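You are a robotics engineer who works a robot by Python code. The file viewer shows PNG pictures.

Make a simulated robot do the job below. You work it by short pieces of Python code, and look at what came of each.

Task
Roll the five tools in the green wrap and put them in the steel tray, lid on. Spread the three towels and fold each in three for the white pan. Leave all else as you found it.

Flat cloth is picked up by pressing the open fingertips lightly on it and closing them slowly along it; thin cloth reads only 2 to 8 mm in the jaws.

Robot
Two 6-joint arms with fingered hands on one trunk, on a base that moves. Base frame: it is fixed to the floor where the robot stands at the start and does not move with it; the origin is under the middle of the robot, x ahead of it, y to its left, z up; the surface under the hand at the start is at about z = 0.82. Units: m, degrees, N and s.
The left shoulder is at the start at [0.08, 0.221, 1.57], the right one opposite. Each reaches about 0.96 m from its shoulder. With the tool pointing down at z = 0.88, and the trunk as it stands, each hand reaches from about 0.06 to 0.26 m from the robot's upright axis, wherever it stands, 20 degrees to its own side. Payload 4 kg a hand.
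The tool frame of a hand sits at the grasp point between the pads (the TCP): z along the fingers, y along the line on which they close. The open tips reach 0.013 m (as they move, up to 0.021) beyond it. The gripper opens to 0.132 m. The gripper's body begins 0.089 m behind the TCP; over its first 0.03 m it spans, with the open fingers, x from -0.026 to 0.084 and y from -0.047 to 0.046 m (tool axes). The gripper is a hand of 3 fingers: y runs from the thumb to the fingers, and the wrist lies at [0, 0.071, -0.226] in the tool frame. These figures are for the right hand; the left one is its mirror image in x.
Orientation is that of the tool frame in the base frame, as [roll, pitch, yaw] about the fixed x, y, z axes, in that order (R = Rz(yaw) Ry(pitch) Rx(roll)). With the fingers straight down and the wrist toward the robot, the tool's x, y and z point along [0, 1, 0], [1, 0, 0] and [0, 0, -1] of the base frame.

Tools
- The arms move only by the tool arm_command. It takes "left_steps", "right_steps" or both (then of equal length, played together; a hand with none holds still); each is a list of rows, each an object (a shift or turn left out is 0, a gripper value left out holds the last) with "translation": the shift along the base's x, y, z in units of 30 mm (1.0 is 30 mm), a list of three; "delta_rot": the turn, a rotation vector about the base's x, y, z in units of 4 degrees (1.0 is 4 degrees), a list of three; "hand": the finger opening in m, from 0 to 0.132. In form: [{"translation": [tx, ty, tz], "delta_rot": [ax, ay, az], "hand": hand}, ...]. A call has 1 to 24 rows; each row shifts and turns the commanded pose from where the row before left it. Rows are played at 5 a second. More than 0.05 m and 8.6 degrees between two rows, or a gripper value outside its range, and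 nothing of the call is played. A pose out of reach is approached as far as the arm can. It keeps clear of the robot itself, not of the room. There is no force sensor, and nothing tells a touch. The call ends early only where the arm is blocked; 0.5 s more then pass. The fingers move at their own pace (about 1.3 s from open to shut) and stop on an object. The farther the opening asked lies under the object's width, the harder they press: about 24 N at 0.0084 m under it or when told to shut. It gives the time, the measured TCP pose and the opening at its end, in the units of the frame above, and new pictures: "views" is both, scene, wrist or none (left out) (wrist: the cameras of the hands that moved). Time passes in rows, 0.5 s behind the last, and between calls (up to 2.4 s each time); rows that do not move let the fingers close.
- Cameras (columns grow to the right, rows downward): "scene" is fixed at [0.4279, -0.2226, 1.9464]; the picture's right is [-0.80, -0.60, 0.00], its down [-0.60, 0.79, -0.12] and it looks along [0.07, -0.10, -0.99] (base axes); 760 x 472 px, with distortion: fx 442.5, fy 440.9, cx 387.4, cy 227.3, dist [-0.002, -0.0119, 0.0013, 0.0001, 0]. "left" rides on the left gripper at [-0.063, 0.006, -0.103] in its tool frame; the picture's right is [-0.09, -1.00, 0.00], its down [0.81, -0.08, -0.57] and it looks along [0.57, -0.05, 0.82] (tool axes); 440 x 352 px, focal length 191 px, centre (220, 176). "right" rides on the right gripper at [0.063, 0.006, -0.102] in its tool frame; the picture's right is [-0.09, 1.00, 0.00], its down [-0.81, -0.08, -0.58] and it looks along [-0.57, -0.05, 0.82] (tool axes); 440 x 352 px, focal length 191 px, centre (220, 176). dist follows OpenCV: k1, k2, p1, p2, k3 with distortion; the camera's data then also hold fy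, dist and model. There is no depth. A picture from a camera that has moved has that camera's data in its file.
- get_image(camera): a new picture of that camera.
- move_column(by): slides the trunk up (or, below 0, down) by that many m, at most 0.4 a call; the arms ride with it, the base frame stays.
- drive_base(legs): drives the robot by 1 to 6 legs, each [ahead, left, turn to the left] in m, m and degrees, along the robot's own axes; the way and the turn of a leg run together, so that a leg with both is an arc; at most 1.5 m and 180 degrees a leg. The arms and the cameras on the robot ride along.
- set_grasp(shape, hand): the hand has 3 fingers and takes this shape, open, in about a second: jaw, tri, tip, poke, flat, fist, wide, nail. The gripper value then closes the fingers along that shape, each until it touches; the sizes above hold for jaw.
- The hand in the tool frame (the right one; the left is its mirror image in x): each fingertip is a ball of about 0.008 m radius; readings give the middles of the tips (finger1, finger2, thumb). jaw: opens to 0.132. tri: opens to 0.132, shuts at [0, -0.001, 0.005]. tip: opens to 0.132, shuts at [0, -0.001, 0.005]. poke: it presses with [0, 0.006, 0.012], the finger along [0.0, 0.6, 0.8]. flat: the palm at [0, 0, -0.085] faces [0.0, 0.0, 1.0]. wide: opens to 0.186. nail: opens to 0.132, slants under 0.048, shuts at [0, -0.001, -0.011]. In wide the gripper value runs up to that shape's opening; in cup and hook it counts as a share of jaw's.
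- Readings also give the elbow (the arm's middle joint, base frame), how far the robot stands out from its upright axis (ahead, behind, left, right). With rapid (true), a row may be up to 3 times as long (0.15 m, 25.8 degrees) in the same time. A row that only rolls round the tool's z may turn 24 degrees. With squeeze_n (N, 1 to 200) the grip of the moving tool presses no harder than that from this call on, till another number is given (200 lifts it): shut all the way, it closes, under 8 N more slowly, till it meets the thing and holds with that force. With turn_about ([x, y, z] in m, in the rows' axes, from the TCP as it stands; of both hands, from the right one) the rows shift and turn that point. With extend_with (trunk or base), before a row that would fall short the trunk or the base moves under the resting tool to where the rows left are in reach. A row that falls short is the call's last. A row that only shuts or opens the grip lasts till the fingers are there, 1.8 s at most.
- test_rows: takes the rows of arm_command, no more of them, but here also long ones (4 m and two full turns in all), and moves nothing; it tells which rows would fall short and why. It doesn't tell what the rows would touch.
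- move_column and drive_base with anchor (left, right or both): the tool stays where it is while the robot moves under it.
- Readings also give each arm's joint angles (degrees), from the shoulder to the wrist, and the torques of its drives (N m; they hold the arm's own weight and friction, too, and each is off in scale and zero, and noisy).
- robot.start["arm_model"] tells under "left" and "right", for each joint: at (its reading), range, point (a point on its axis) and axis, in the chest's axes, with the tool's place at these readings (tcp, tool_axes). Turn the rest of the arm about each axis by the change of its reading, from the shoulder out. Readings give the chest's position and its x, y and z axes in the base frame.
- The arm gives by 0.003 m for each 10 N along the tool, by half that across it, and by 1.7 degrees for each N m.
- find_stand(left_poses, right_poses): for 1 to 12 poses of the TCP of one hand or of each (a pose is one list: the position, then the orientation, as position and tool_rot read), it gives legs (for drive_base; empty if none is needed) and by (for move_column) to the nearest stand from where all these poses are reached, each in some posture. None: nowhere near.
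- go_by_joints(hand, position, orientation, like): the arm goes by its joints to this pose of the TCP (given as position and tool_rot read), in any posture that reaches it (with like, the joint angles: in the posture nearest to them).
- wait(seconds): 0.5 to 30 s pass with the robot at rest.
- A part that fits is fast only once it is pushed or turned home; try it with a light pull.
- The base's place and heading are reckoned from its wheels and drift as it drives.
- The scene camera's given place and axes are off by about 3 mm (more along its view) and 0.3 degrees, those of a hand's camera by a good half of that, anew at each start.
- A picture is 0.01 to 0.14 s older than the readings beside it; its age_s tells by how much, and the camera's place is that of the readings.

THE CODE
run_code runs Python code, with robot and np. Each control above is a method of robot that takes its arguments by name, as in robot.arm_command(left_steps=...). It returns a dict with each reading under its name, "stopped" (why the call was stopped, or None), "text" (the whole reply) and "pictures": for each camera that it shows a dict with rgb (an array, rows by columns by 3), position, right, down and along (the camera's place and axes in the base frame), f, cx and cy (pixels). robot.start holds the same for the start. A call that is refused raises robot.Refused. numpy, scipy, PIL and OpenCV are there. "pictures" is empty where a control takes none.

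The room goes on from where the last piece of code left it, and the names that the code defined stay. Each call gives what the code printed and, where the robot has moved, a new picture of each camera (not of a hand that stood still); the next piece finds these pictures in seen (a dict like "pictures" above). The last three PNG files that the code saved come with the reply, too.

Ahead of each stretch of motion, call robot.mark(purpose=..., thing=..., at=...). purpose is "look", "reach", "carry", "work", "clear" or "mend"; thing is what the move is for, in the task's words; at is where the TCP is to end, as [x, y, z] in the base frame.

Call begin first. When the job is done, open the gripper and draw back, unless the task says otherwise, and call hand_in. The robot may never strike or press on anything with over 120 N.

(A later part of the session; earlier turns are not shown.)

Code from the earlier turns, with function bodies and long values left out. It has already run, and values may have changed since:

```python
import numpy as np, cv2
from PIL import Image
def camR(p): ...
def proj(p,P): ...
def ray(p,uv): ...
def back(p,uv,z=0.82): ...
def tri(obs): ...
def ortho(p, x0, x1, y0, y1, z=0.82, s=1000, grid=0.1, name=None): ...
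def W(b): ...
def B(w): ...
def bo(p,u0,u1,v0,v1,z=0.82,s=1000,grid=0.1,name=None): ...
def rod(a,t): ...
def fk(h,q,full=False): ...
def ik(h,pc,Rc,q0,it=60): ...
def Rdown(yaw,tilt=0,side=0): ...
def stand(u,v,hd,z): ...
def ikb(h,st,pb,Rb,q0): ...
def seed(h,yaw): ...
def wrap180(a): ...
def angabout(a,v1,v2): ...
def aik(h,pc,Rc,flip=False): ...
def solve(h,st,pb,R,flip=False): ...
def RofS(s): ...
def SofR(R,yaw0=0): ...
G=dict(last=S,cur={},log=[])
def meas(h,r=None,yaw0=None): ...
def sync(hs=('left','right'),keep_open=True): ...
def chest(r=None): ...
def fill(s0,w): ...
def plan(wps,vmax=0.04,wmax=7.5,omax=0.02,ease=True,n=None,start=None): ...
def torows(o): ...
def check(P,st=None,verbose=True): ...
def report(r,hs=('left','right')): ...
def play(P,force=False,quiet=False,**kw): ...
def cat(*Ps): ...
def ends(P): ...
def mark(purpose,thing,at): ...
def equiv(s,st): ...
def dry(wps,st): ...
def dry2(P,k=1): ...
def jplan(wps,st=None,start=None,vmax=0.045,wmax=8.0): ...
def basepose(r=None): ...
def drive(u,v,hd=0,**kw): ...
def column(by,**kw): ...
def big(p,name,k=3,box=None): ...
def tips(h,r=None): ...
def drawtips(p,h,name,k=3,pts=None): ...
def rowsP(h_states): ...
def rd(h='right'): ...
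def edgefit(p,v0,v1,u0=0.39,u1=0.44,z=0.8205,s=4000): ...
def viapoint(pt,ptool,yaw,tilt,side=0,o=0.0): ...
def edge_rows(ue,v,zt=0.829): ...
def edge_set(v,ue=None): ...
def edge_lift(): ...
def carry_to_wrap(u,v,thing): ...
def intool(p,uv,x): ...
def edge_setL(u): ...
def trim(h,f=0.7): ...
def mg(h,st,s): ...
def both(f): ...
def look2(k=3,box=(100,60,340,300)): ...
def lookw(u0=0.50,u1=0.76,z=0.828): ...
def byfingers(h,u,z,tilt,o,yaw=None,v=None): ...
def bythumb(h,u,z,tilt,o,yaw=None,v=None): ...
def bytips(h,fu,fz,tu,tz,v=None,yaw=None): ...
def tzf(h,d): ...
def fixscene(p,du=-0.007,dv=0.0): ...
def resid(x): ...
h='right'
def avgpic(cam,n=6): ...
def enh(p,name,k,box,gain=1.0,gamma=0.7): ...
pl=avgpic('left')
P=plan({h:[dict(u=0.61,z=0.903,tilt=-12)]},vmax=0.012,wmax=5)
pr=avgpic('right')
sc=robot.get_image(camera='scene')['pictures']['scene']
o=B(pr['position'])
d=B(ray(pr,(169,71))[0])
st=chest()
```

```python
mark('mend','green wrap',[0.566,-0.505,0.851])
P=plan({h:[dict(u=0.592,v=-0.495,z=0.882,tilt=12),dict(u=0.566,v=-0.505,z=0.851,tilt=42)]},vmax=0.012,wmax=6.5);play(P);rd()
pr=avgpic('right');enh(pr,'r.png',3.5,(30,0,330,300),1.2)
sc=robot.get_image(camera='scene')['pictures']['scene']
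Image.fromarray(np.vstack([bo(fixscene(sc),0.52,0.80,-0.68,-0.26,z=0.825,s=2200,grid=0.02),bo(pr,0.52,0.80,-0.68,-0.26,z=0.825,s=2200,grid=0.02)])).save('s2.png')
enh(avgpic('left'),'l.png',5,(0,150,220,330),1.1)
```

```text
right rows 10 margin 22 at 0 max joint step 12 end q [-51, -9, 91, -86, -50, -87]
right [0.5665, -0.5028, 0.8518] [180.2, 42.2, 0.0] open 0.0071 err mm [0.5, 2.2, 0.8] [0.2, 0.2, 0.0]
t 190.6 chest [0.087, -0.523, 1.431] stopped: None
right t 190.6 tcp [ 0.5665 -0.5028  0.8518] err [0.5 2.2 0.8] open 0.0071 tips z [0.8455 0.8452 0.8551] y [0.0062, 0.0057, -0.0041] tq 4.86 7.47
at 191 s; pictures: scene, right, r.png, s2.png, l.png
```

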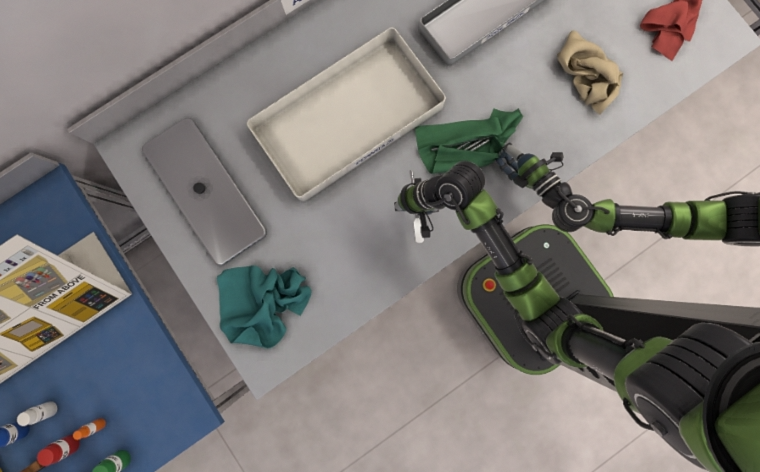

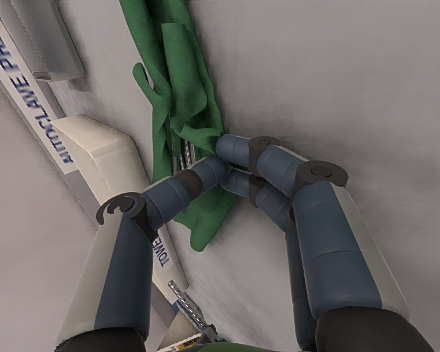

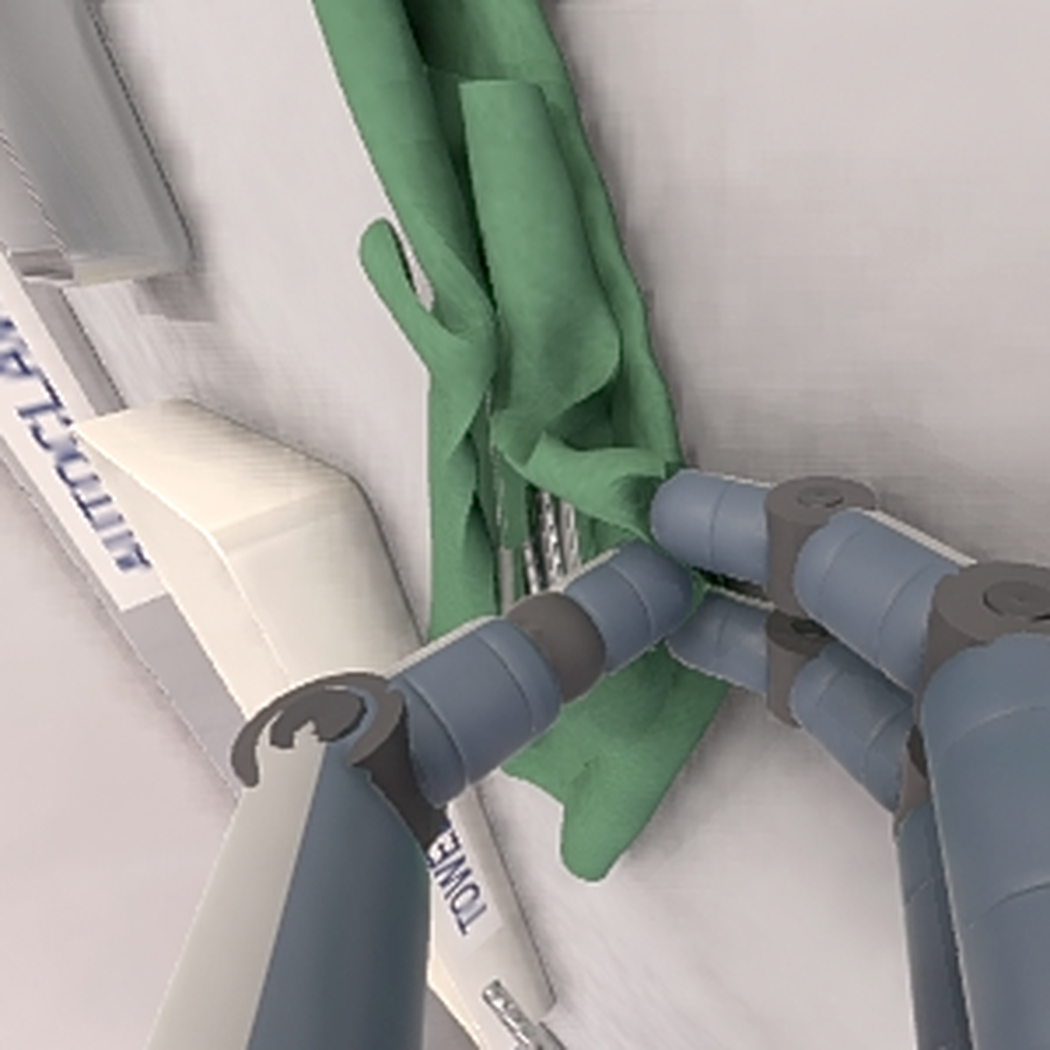

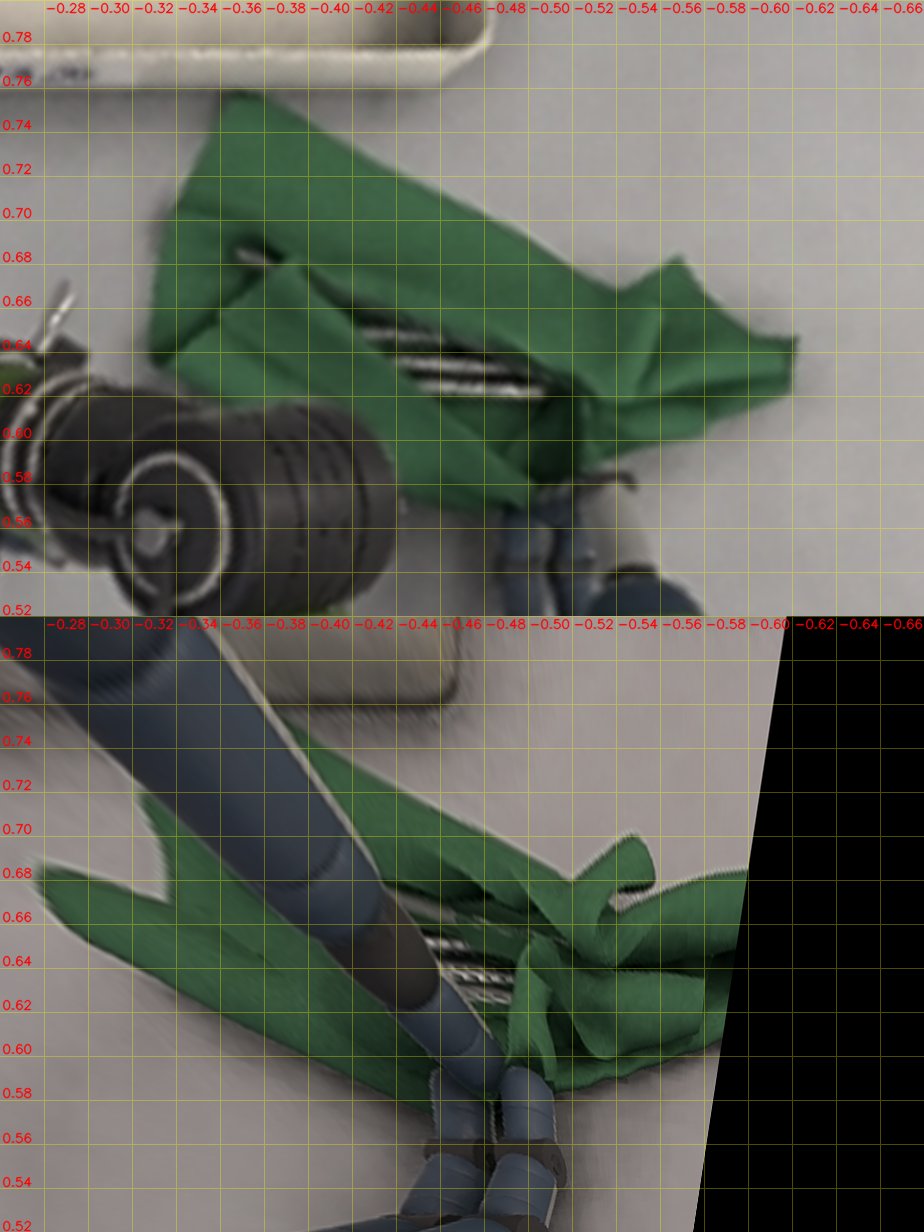

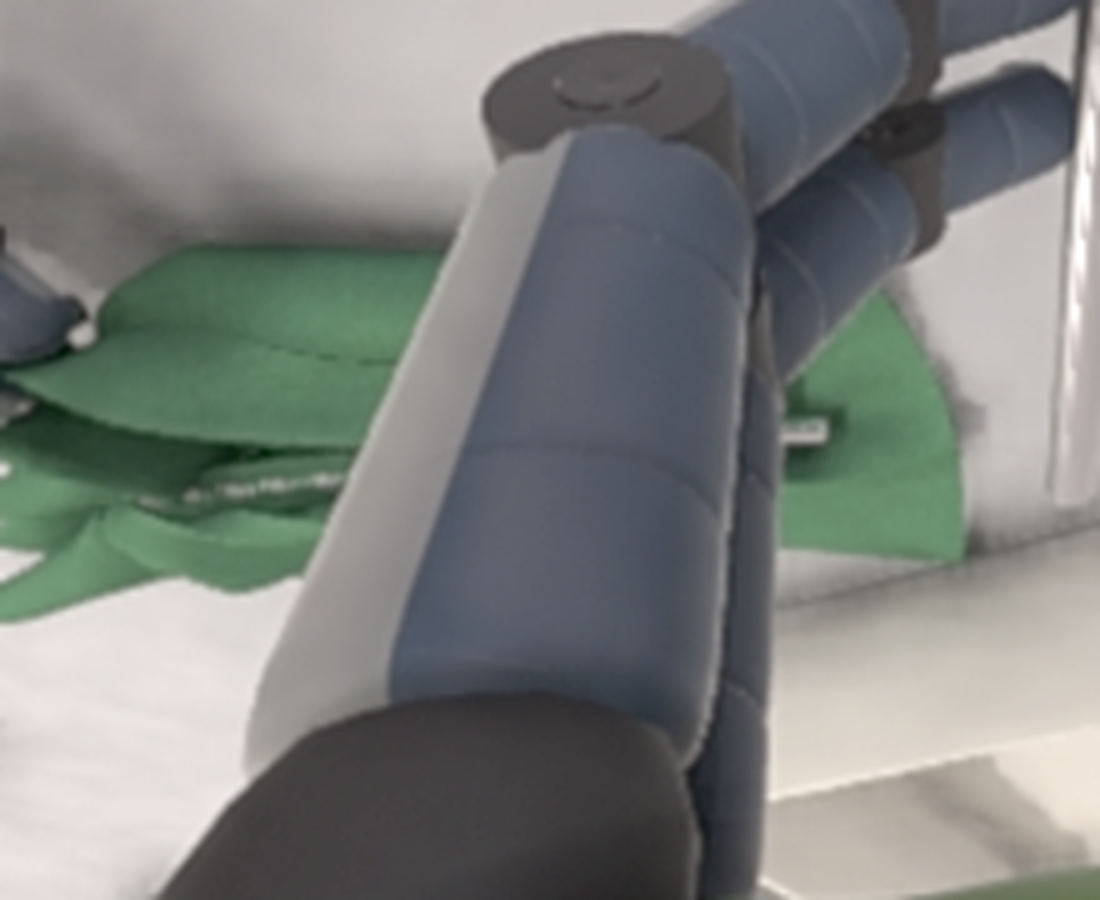

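```python
sc=avgpic('scene')
Image.fromarray(bo(fixscene(sc),0.72,0.92,-0.54,-0.30,z=0.883,s=4000,grid=0.02)).save('s2.png')
pl=avgpic('left')
# spatula axis in the tool frame
m=meas('left');R=RofS(m)
for q in [(213,251),(223,122),(233,0)]:
    o=R.T@(B(pl['position'])-m[:3]);d=R.T@B(ray(pl,q)[0])
    print(q,[np.round(o+d*(z-o[2])/d[2],4) for z in (0.0,0.004)])
print(G['last']['left_fingertips'],G['last']['left_opening'])
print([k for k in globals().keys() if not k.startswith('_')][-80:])
```

```text
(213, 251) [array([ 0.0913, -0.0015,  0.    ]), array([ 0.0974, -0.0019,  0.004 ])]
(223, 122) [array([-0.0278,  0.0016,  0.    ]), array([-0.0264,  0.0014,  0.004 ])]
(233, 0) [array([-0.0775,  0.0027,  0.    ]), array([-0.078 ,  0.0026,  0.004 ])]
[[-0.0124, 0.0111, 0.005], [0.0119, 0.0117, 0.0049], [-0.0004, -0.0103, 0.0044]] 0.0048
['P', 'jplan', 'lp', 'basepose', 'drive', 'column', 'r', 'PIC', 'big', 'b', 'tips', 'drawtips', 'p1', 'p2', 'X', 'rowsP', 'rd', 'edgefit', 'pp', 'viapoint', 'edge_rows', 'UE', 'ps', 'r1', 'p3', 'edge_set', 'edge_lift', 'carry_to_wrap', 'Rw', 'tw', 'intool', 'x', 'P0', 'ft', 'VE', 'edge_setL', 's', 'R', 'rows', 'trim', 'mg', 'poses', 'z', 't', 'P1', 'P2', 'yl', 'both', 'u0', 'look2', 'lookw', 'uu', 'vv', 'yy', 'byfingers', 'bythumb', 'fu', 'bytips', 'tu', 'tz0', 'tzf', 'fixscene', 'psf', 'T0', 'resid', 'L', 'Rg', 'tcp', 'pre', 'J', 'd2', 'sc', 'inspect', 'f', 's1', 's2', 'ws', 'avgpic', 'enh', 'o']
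at 191 s; pictures: s2.png
```

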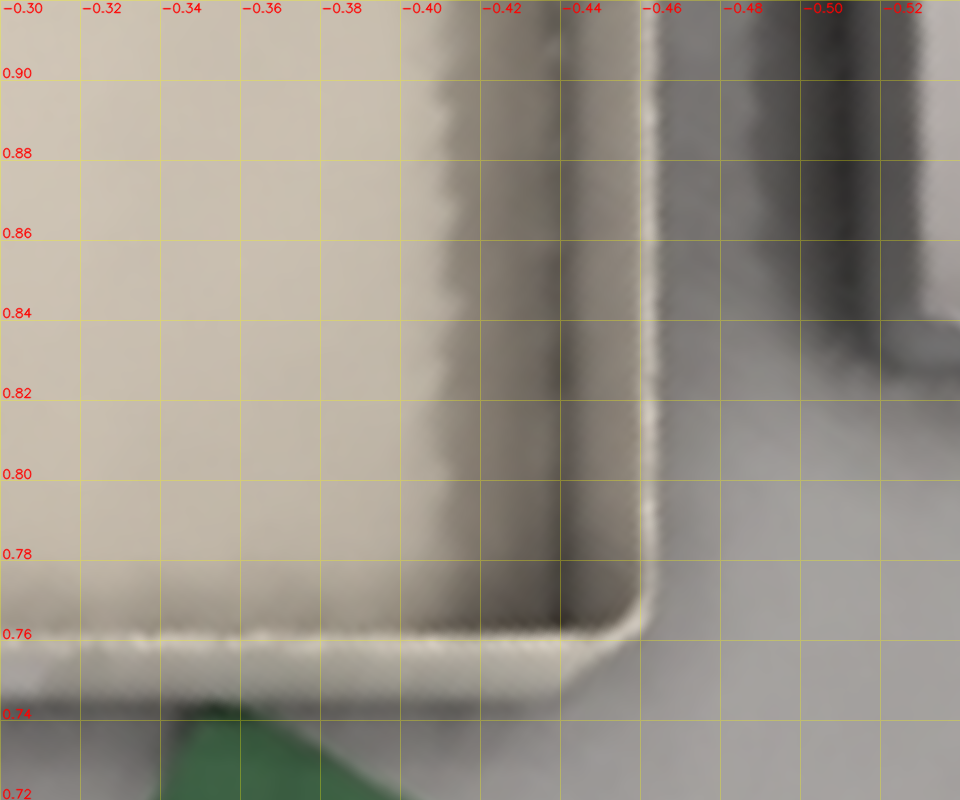

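```python
tgt=[0.803,-0.419,0.8895,-135,0,0,0.0]
P=plan({'left':[dict(u=0.66,v=-0.30,z=0.915,yaw=-126),dict(u=0.795,v=-0.412,z=0.91,yaw=-135),tgt]},vmax=[0.035,0.035,0.01])
check(P);print(dry2(P)[:300])
mark('mend','wide spatula',tgt)
play(P,quiet=True,squeeze_n=14);rd('left')
pl=avgpic('left',3);drawtips(pl,'left','l.png',k=3)
```

```text
left rows 12 margin 28 at 3 max joint step 9 end q [-15, 40, 47, -37, -70, -111]
every row is in reach
left t 193.5 tcp [ 0.8029 -0.4206  0.89  ] err [-0.1 -1.6  0.5] open 0.0047 tips z [0.885  0.8862 0.8856] y [0.0111, 0.0099, -0.0103] tq 19.85 5.93
at 194 s; pictures: scene, left, l.png
```

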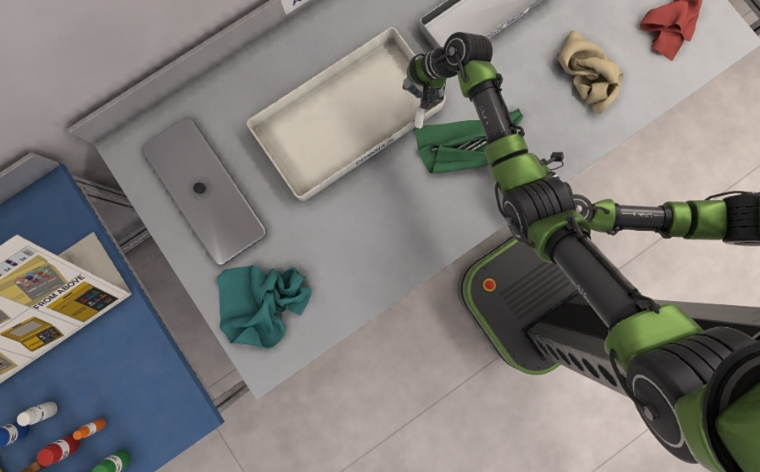

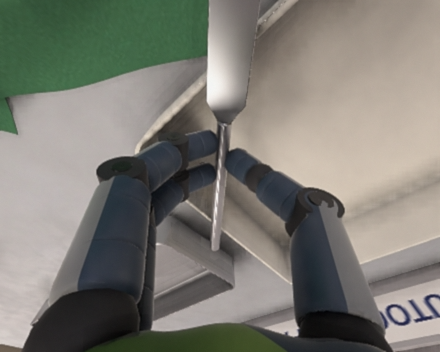

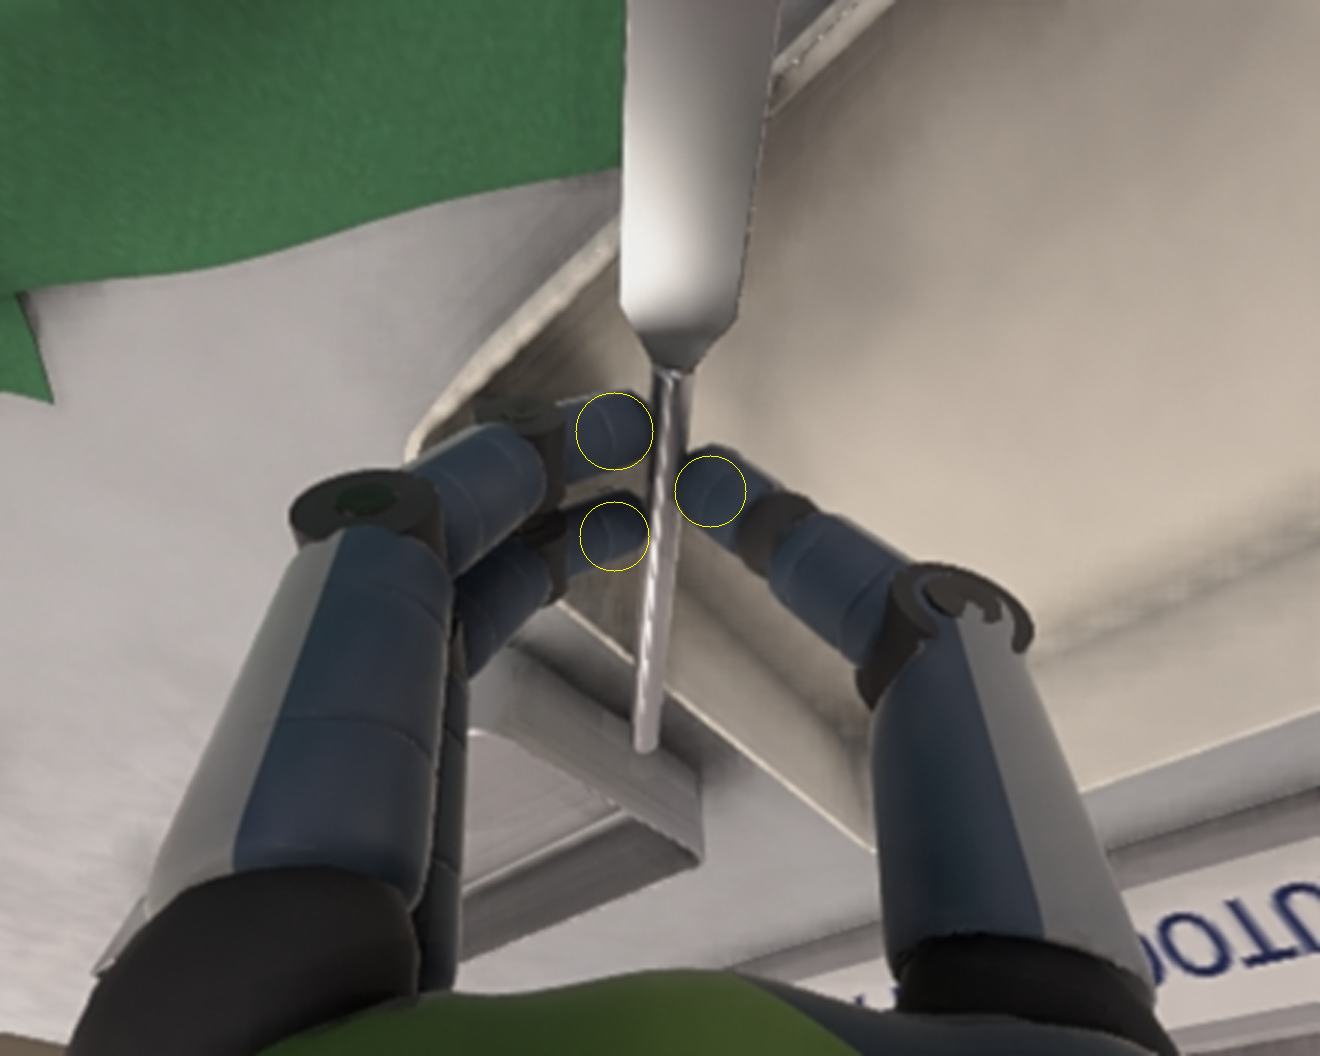

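```python
for z in (0.876,0.880,0.883,0.886):
    print(z,[np.round(B(back(pl,(a/3-.33,b/3-.33),z))[:2],4) for a,b in [(600,245),(820,35),(580,617),(830,815)]])
Image.fromarray(bo(pl,0.60,0.92,-0.60,-0.30,z=0.824,s=3000,grid=0.02)).save('o0.png')
```

```text
0.876 [array([ 0.7597, -0.3999]), array([ 0.7598, -0.3536]), array([ 0.8248, -0.4681]), array([ 0.9599, -0.4668])]
0.88 [array([ 0.7595, -0.3992]), array([ 0.7595, -0.3545]), array([ 0.8223, -0.465 ]), array([ 0.9528, -0.4638])]
0.883 [array([ 0.7593, -0.3987]), array([ 0.7594, -0.3552]), array([ 0.8205, -0.4628]), array([ 0.9475, -0.4616])]
0.886 [array([ 0.7591, -0.3982]), array([ 0.7592, -0.3558]), array([ 0.8186, -0.4605]), array([ 0.9421, -0.4593])]
at 194 s; pictures: o0.png
```

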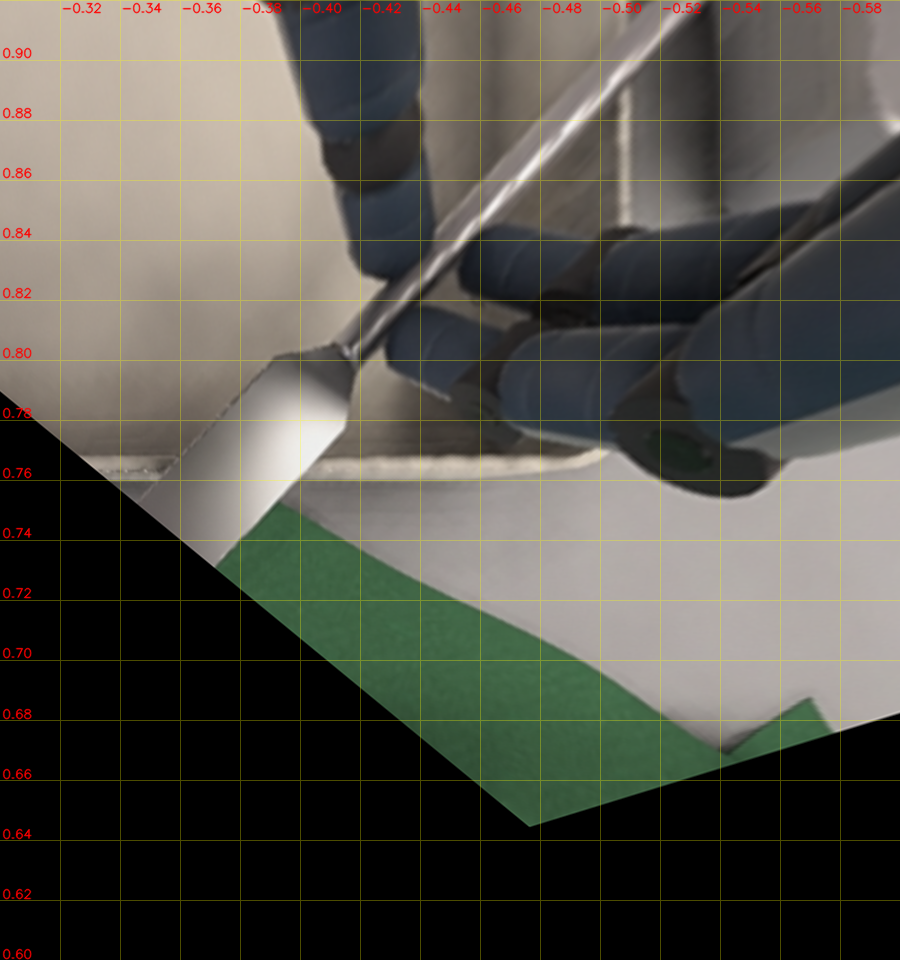

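```python
L='left'
P1=rowsP({L:[dict(dz=-0.002),dict(o=0.009),dict(o=0.013),dict(o=0.018),dict(dz=0.008),dict(dz=0.016)]})
P2=plan({L:[dict(u=0.72,v=-0.478,z=0.925,yaw=-124,o=0.034),dict(u=0.680,v=-0.497,z=0.875,yaw=-118),dict(u=0.675,v=-0.498,z=0.848,yaw=-118)]},vmax=[0.03,0.025,0.015],start=ends(P1))
P=cat(P1,P2);check(P);print(dry2(P)[:300])
mark('mend','green wrap',[0.675,-0.498,0.831])
play(P,quiet=True);rd(L)
pl=avgpic('left',3);drawtips(pl,'left','l.png',k=3)
Image.fromarray(bo(pl,0.56,0.80,-0.62,-0.32,z=0.824,s=3000,grid=0.02)).save('o0.png')
```

```text
left rows 15 margin 21 at 12 max joint step 6 end q [-28, 26, 64, -40, -90, -90]
every row is in reach
left t 197.6 tcp [ 0.6746 -0.4987  0.8474] err [-0.4 -0.7 -0.6] open 0.0338 tips z [0.842  0.8426 0.8436] y [0.0246, 0.0251, -0.0261] tq 16.08 6.47
at 198 s; pictures: scene, left, l.png, o0.png
```

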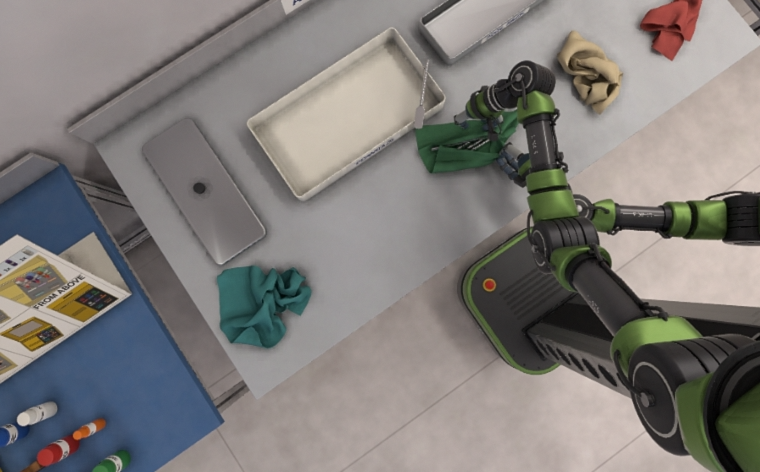

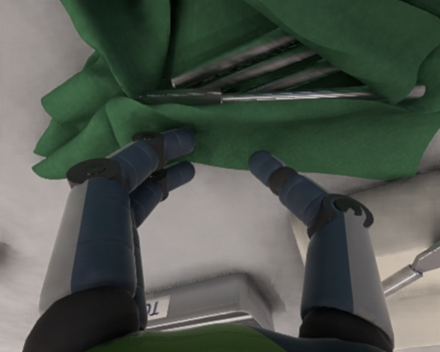

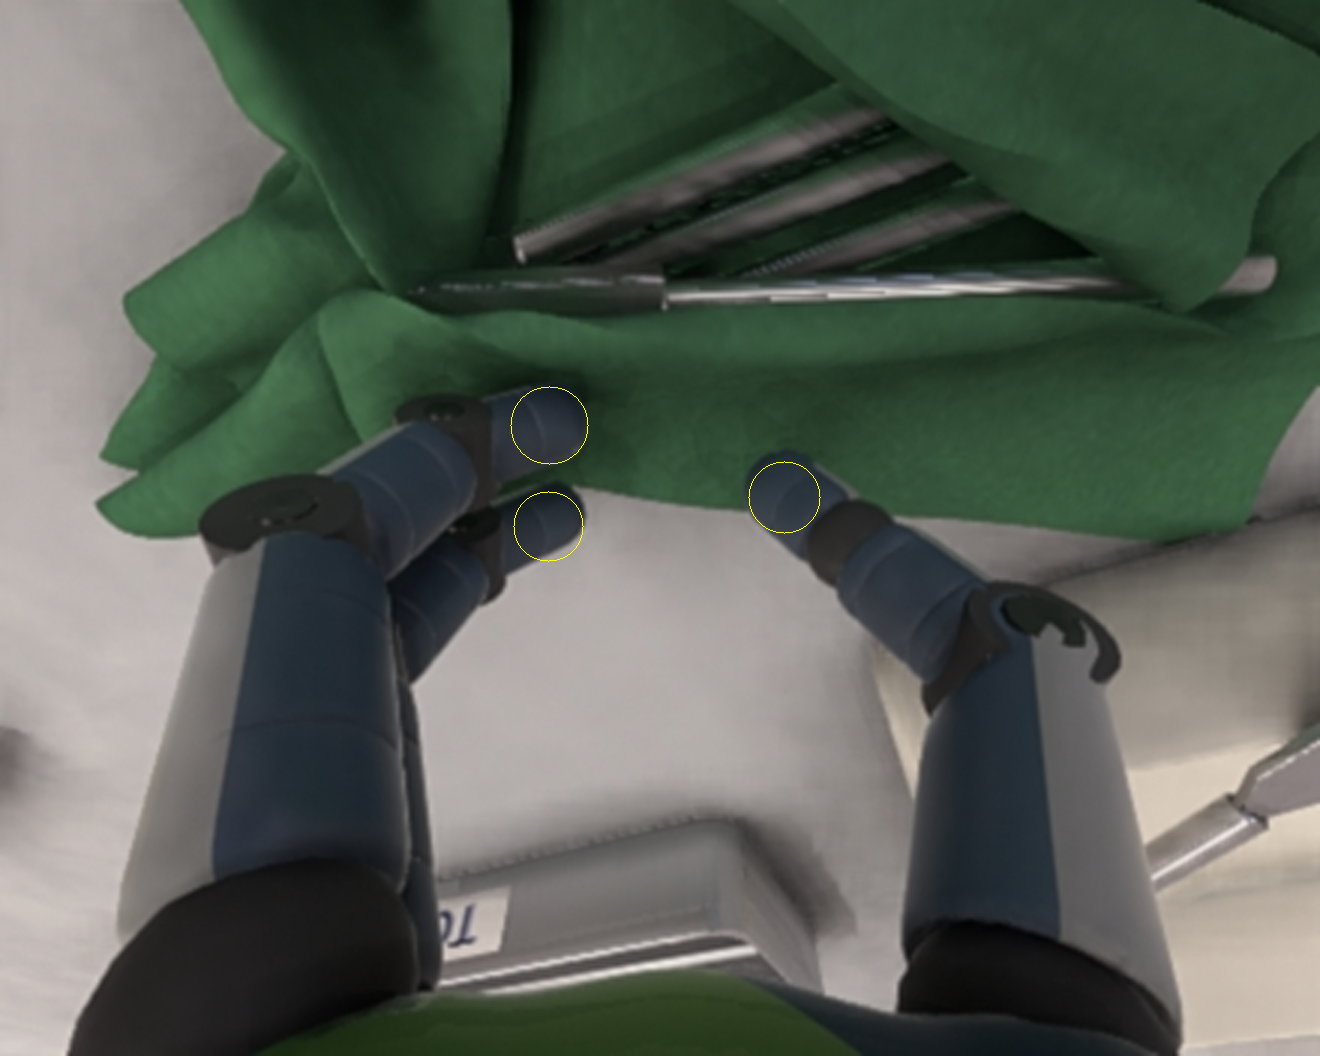

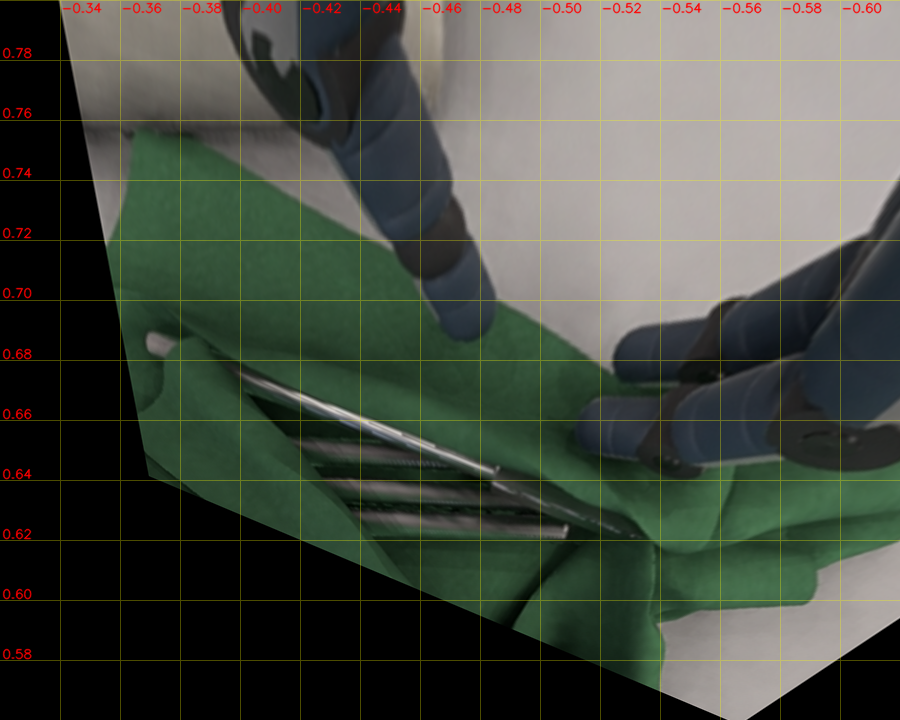

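```python
def close_rows(o0,step=0.004):
    return [dict(o=max(0,x)) for x in np.arange(o0-step,-step+1e-6,-step)]
P1=plan({L:[dict(u=0.672,v=-0.496,z=0.8365),dict(z=0.8305)]},vmax=[0.008,0.005])
G2=ends(P1)
k=[G2[L].copy()]
for w in close_rows(0.034):k.append(fill(k[-1],w))
P=cat(P1,{L:np.array(k)})
play(P,quiet=True,squeeze_n=24);rd(L)
pl=avgpic('left',3);drawtips(pl,'left','l.png',k=3)
```

```text
left t 201.3 tcp [ 0.6701 -0.4968  0.8315] err [-1.9 -0.8  1. ] open 0.0045 tips z [0.829  0.8292 0.8323] y [0.0042, 0.0037, 0.0003] tq 16.24 4.86
at 201 s; pictures: scene, left, l.png
```

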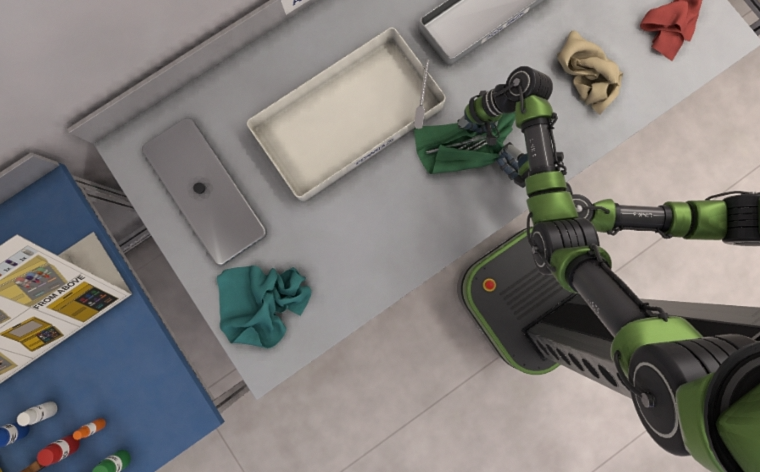

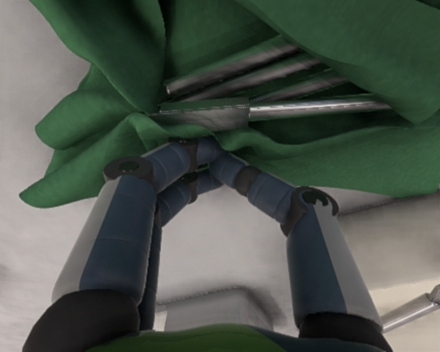

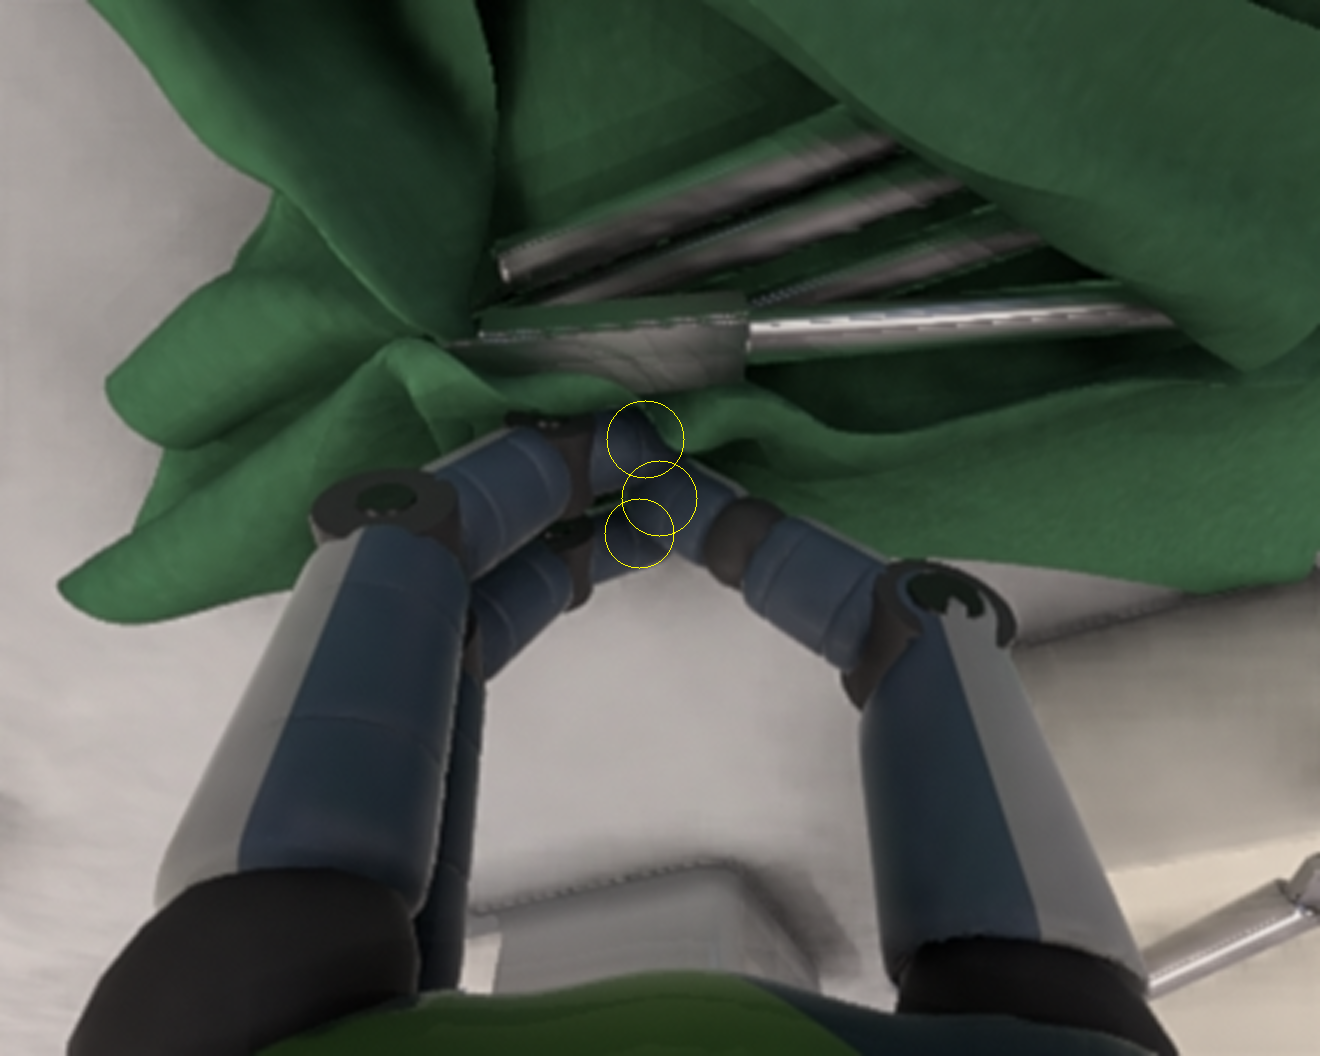

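```python
P=plan({'right':[dict(u=0.531,v=-0.505,z=0.848)]},vmax=0.006);play(P,quiet=True);rd();rd(L)
pl=avgpic('left',3);enh(pl,'l.png',3,(0,0,440,230),1.15)
pr=avgpic('right',3);enh(pr,'r.png',3.5,(30,0,330,300),1.2)
```

```text
right t 203.1 tcp [ 0.5324 -0.5046  0.8485] err [1.4 0.4 0.5] open 0.0071 tips z [0.8422 0.8419 0.8518] y [0.0062, 0.0057, -0.0041] tq 4.01 7.5
left t 203.1 tcp [ 0.6701 -0.4969  0.8318] err [-1.9 -0.9  1.3] open 0.0036 tips z [0.83   0.8298 0.8326] y [0.0024, 0.0027, 0.0003] tq 15.0 5.16
at 203 s; pictures: scene, right, l.png, r.png
```

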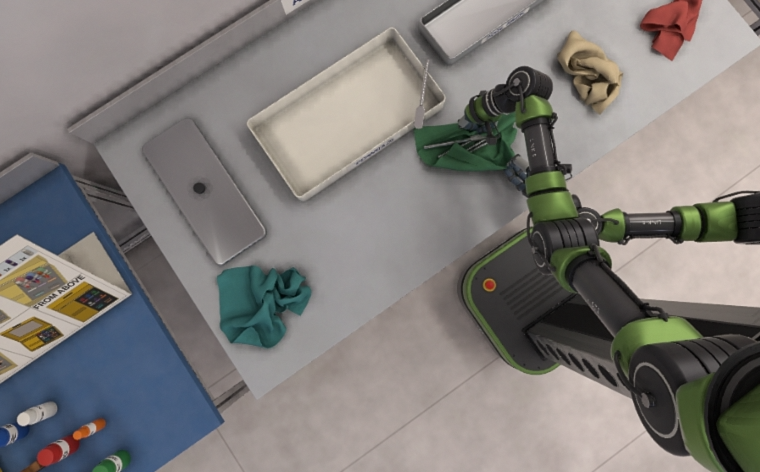

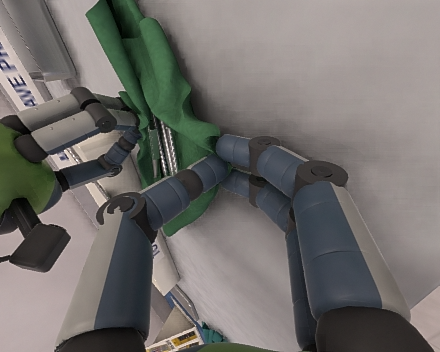

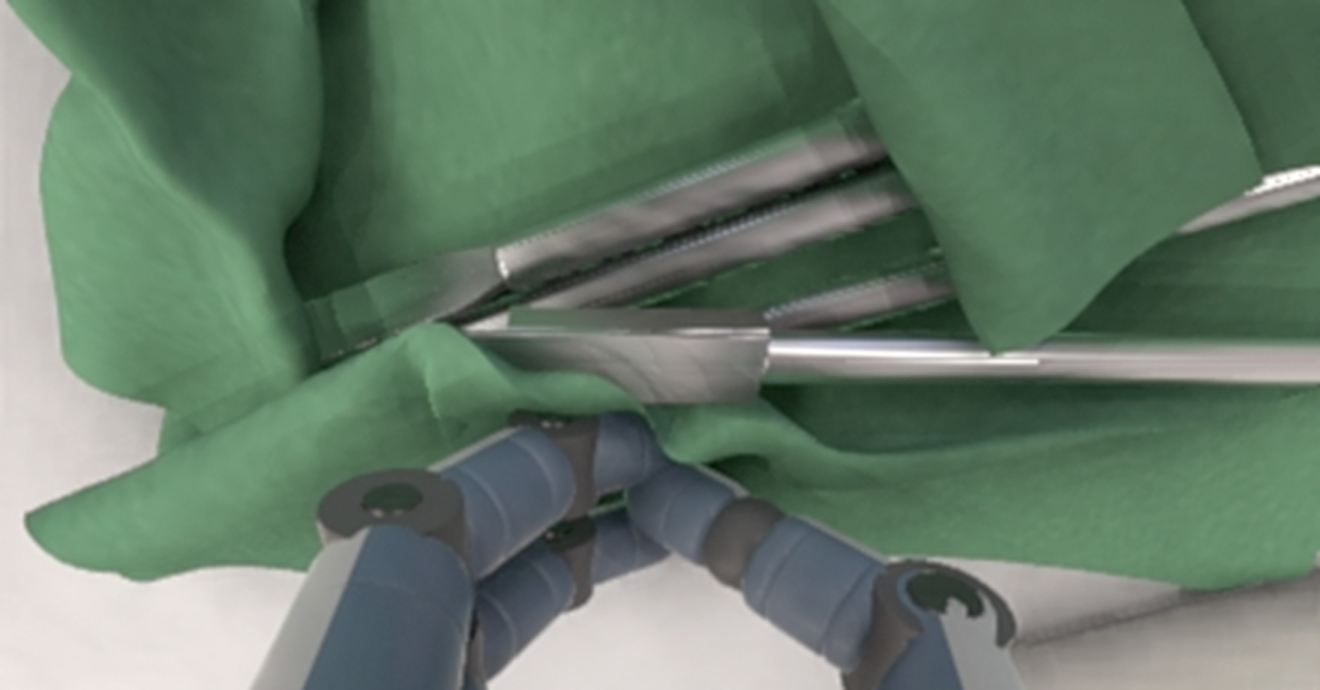

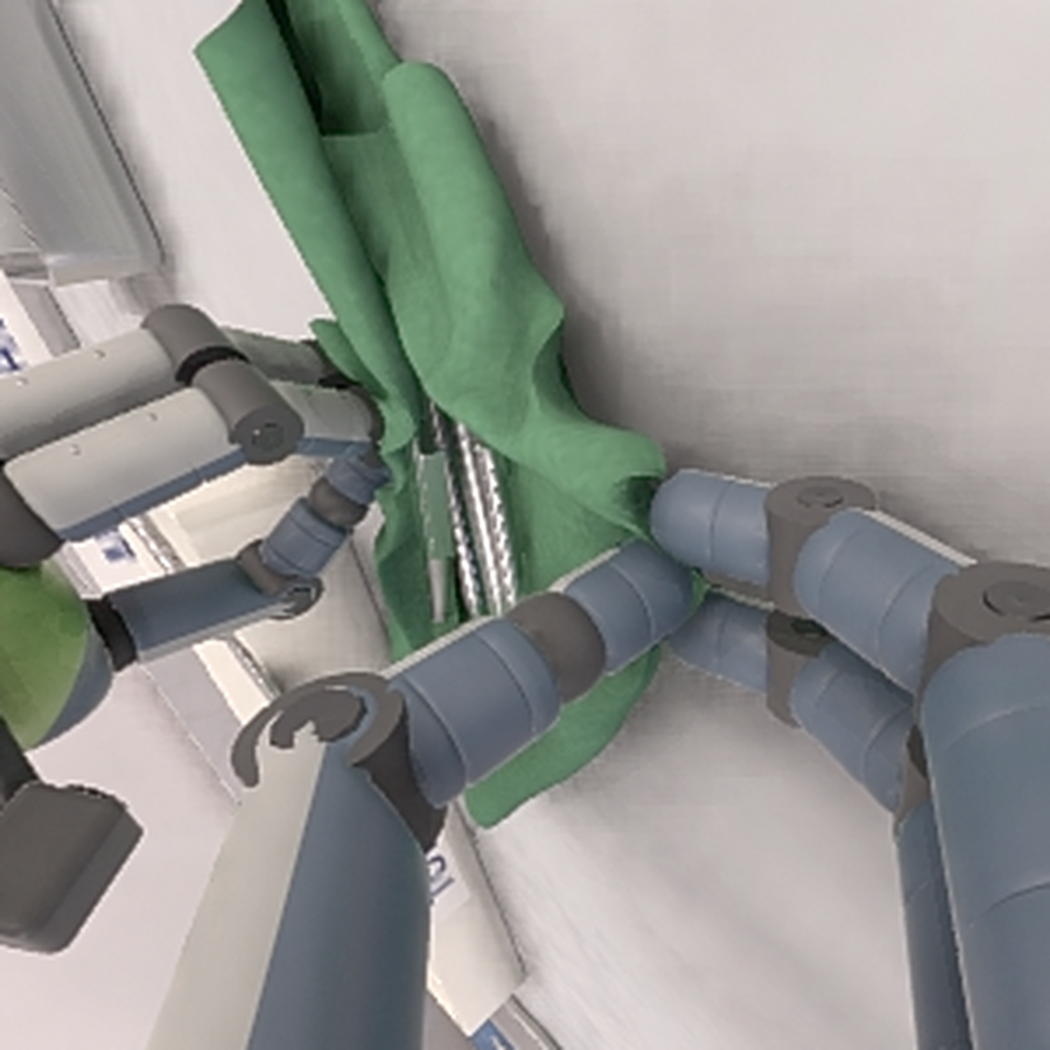

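```python
P=plan({'right':[dict(u=0.525,v=-0.503,z=0.90,tilt=38),dict(u=0.497,z=0.885,tilt=38),dict(u=0.472,z=0.85,tilt=38)]},vmax=0.018)
check(P);print(dry2(P)[:200])
play(P,quiet=True);rd();rd(L)
pl=avgpic('left',3);enh(pl,'l.png',3,(0,0,440,230),1.15)
pr=avgpic('right',3);enh(pr,'r.png',3.5,(30,0,330,300),1.2)
sc=avgpic('scene',3)
Image.fromarray(bo(fixscene(sc),0.40,0.80,-0.68,-0.26,z=0.825,s=2200,grid=0.02)).save('s2.png')
```

```text
right rows 9 margin 41 at 4 max joint step 7 end q [-65, -16, 100, -80, -64, -89]
every row is in reach
right t 205.9 tcp [ 0.4757 -0.5041  0.8471] err [ 3.7 -1.1 -2.9] open 0.007 tips z [0.8409 0.8407 0.8502] y [0.0062, 0.0057, -0.0041] tq 3.31 6.89
left t 205.9 tcp [ 0.6703 -0.4967  0.8314] err [-1.7 -0.7  0.9] open 0.0038 tips z [0.8296 0.8294 0.8322] y [0.0024, 0.0027, 0.0003] tq 15.67 5.09
at 206 s; pictures: scene, right, l.png, r.png, s2.png
```

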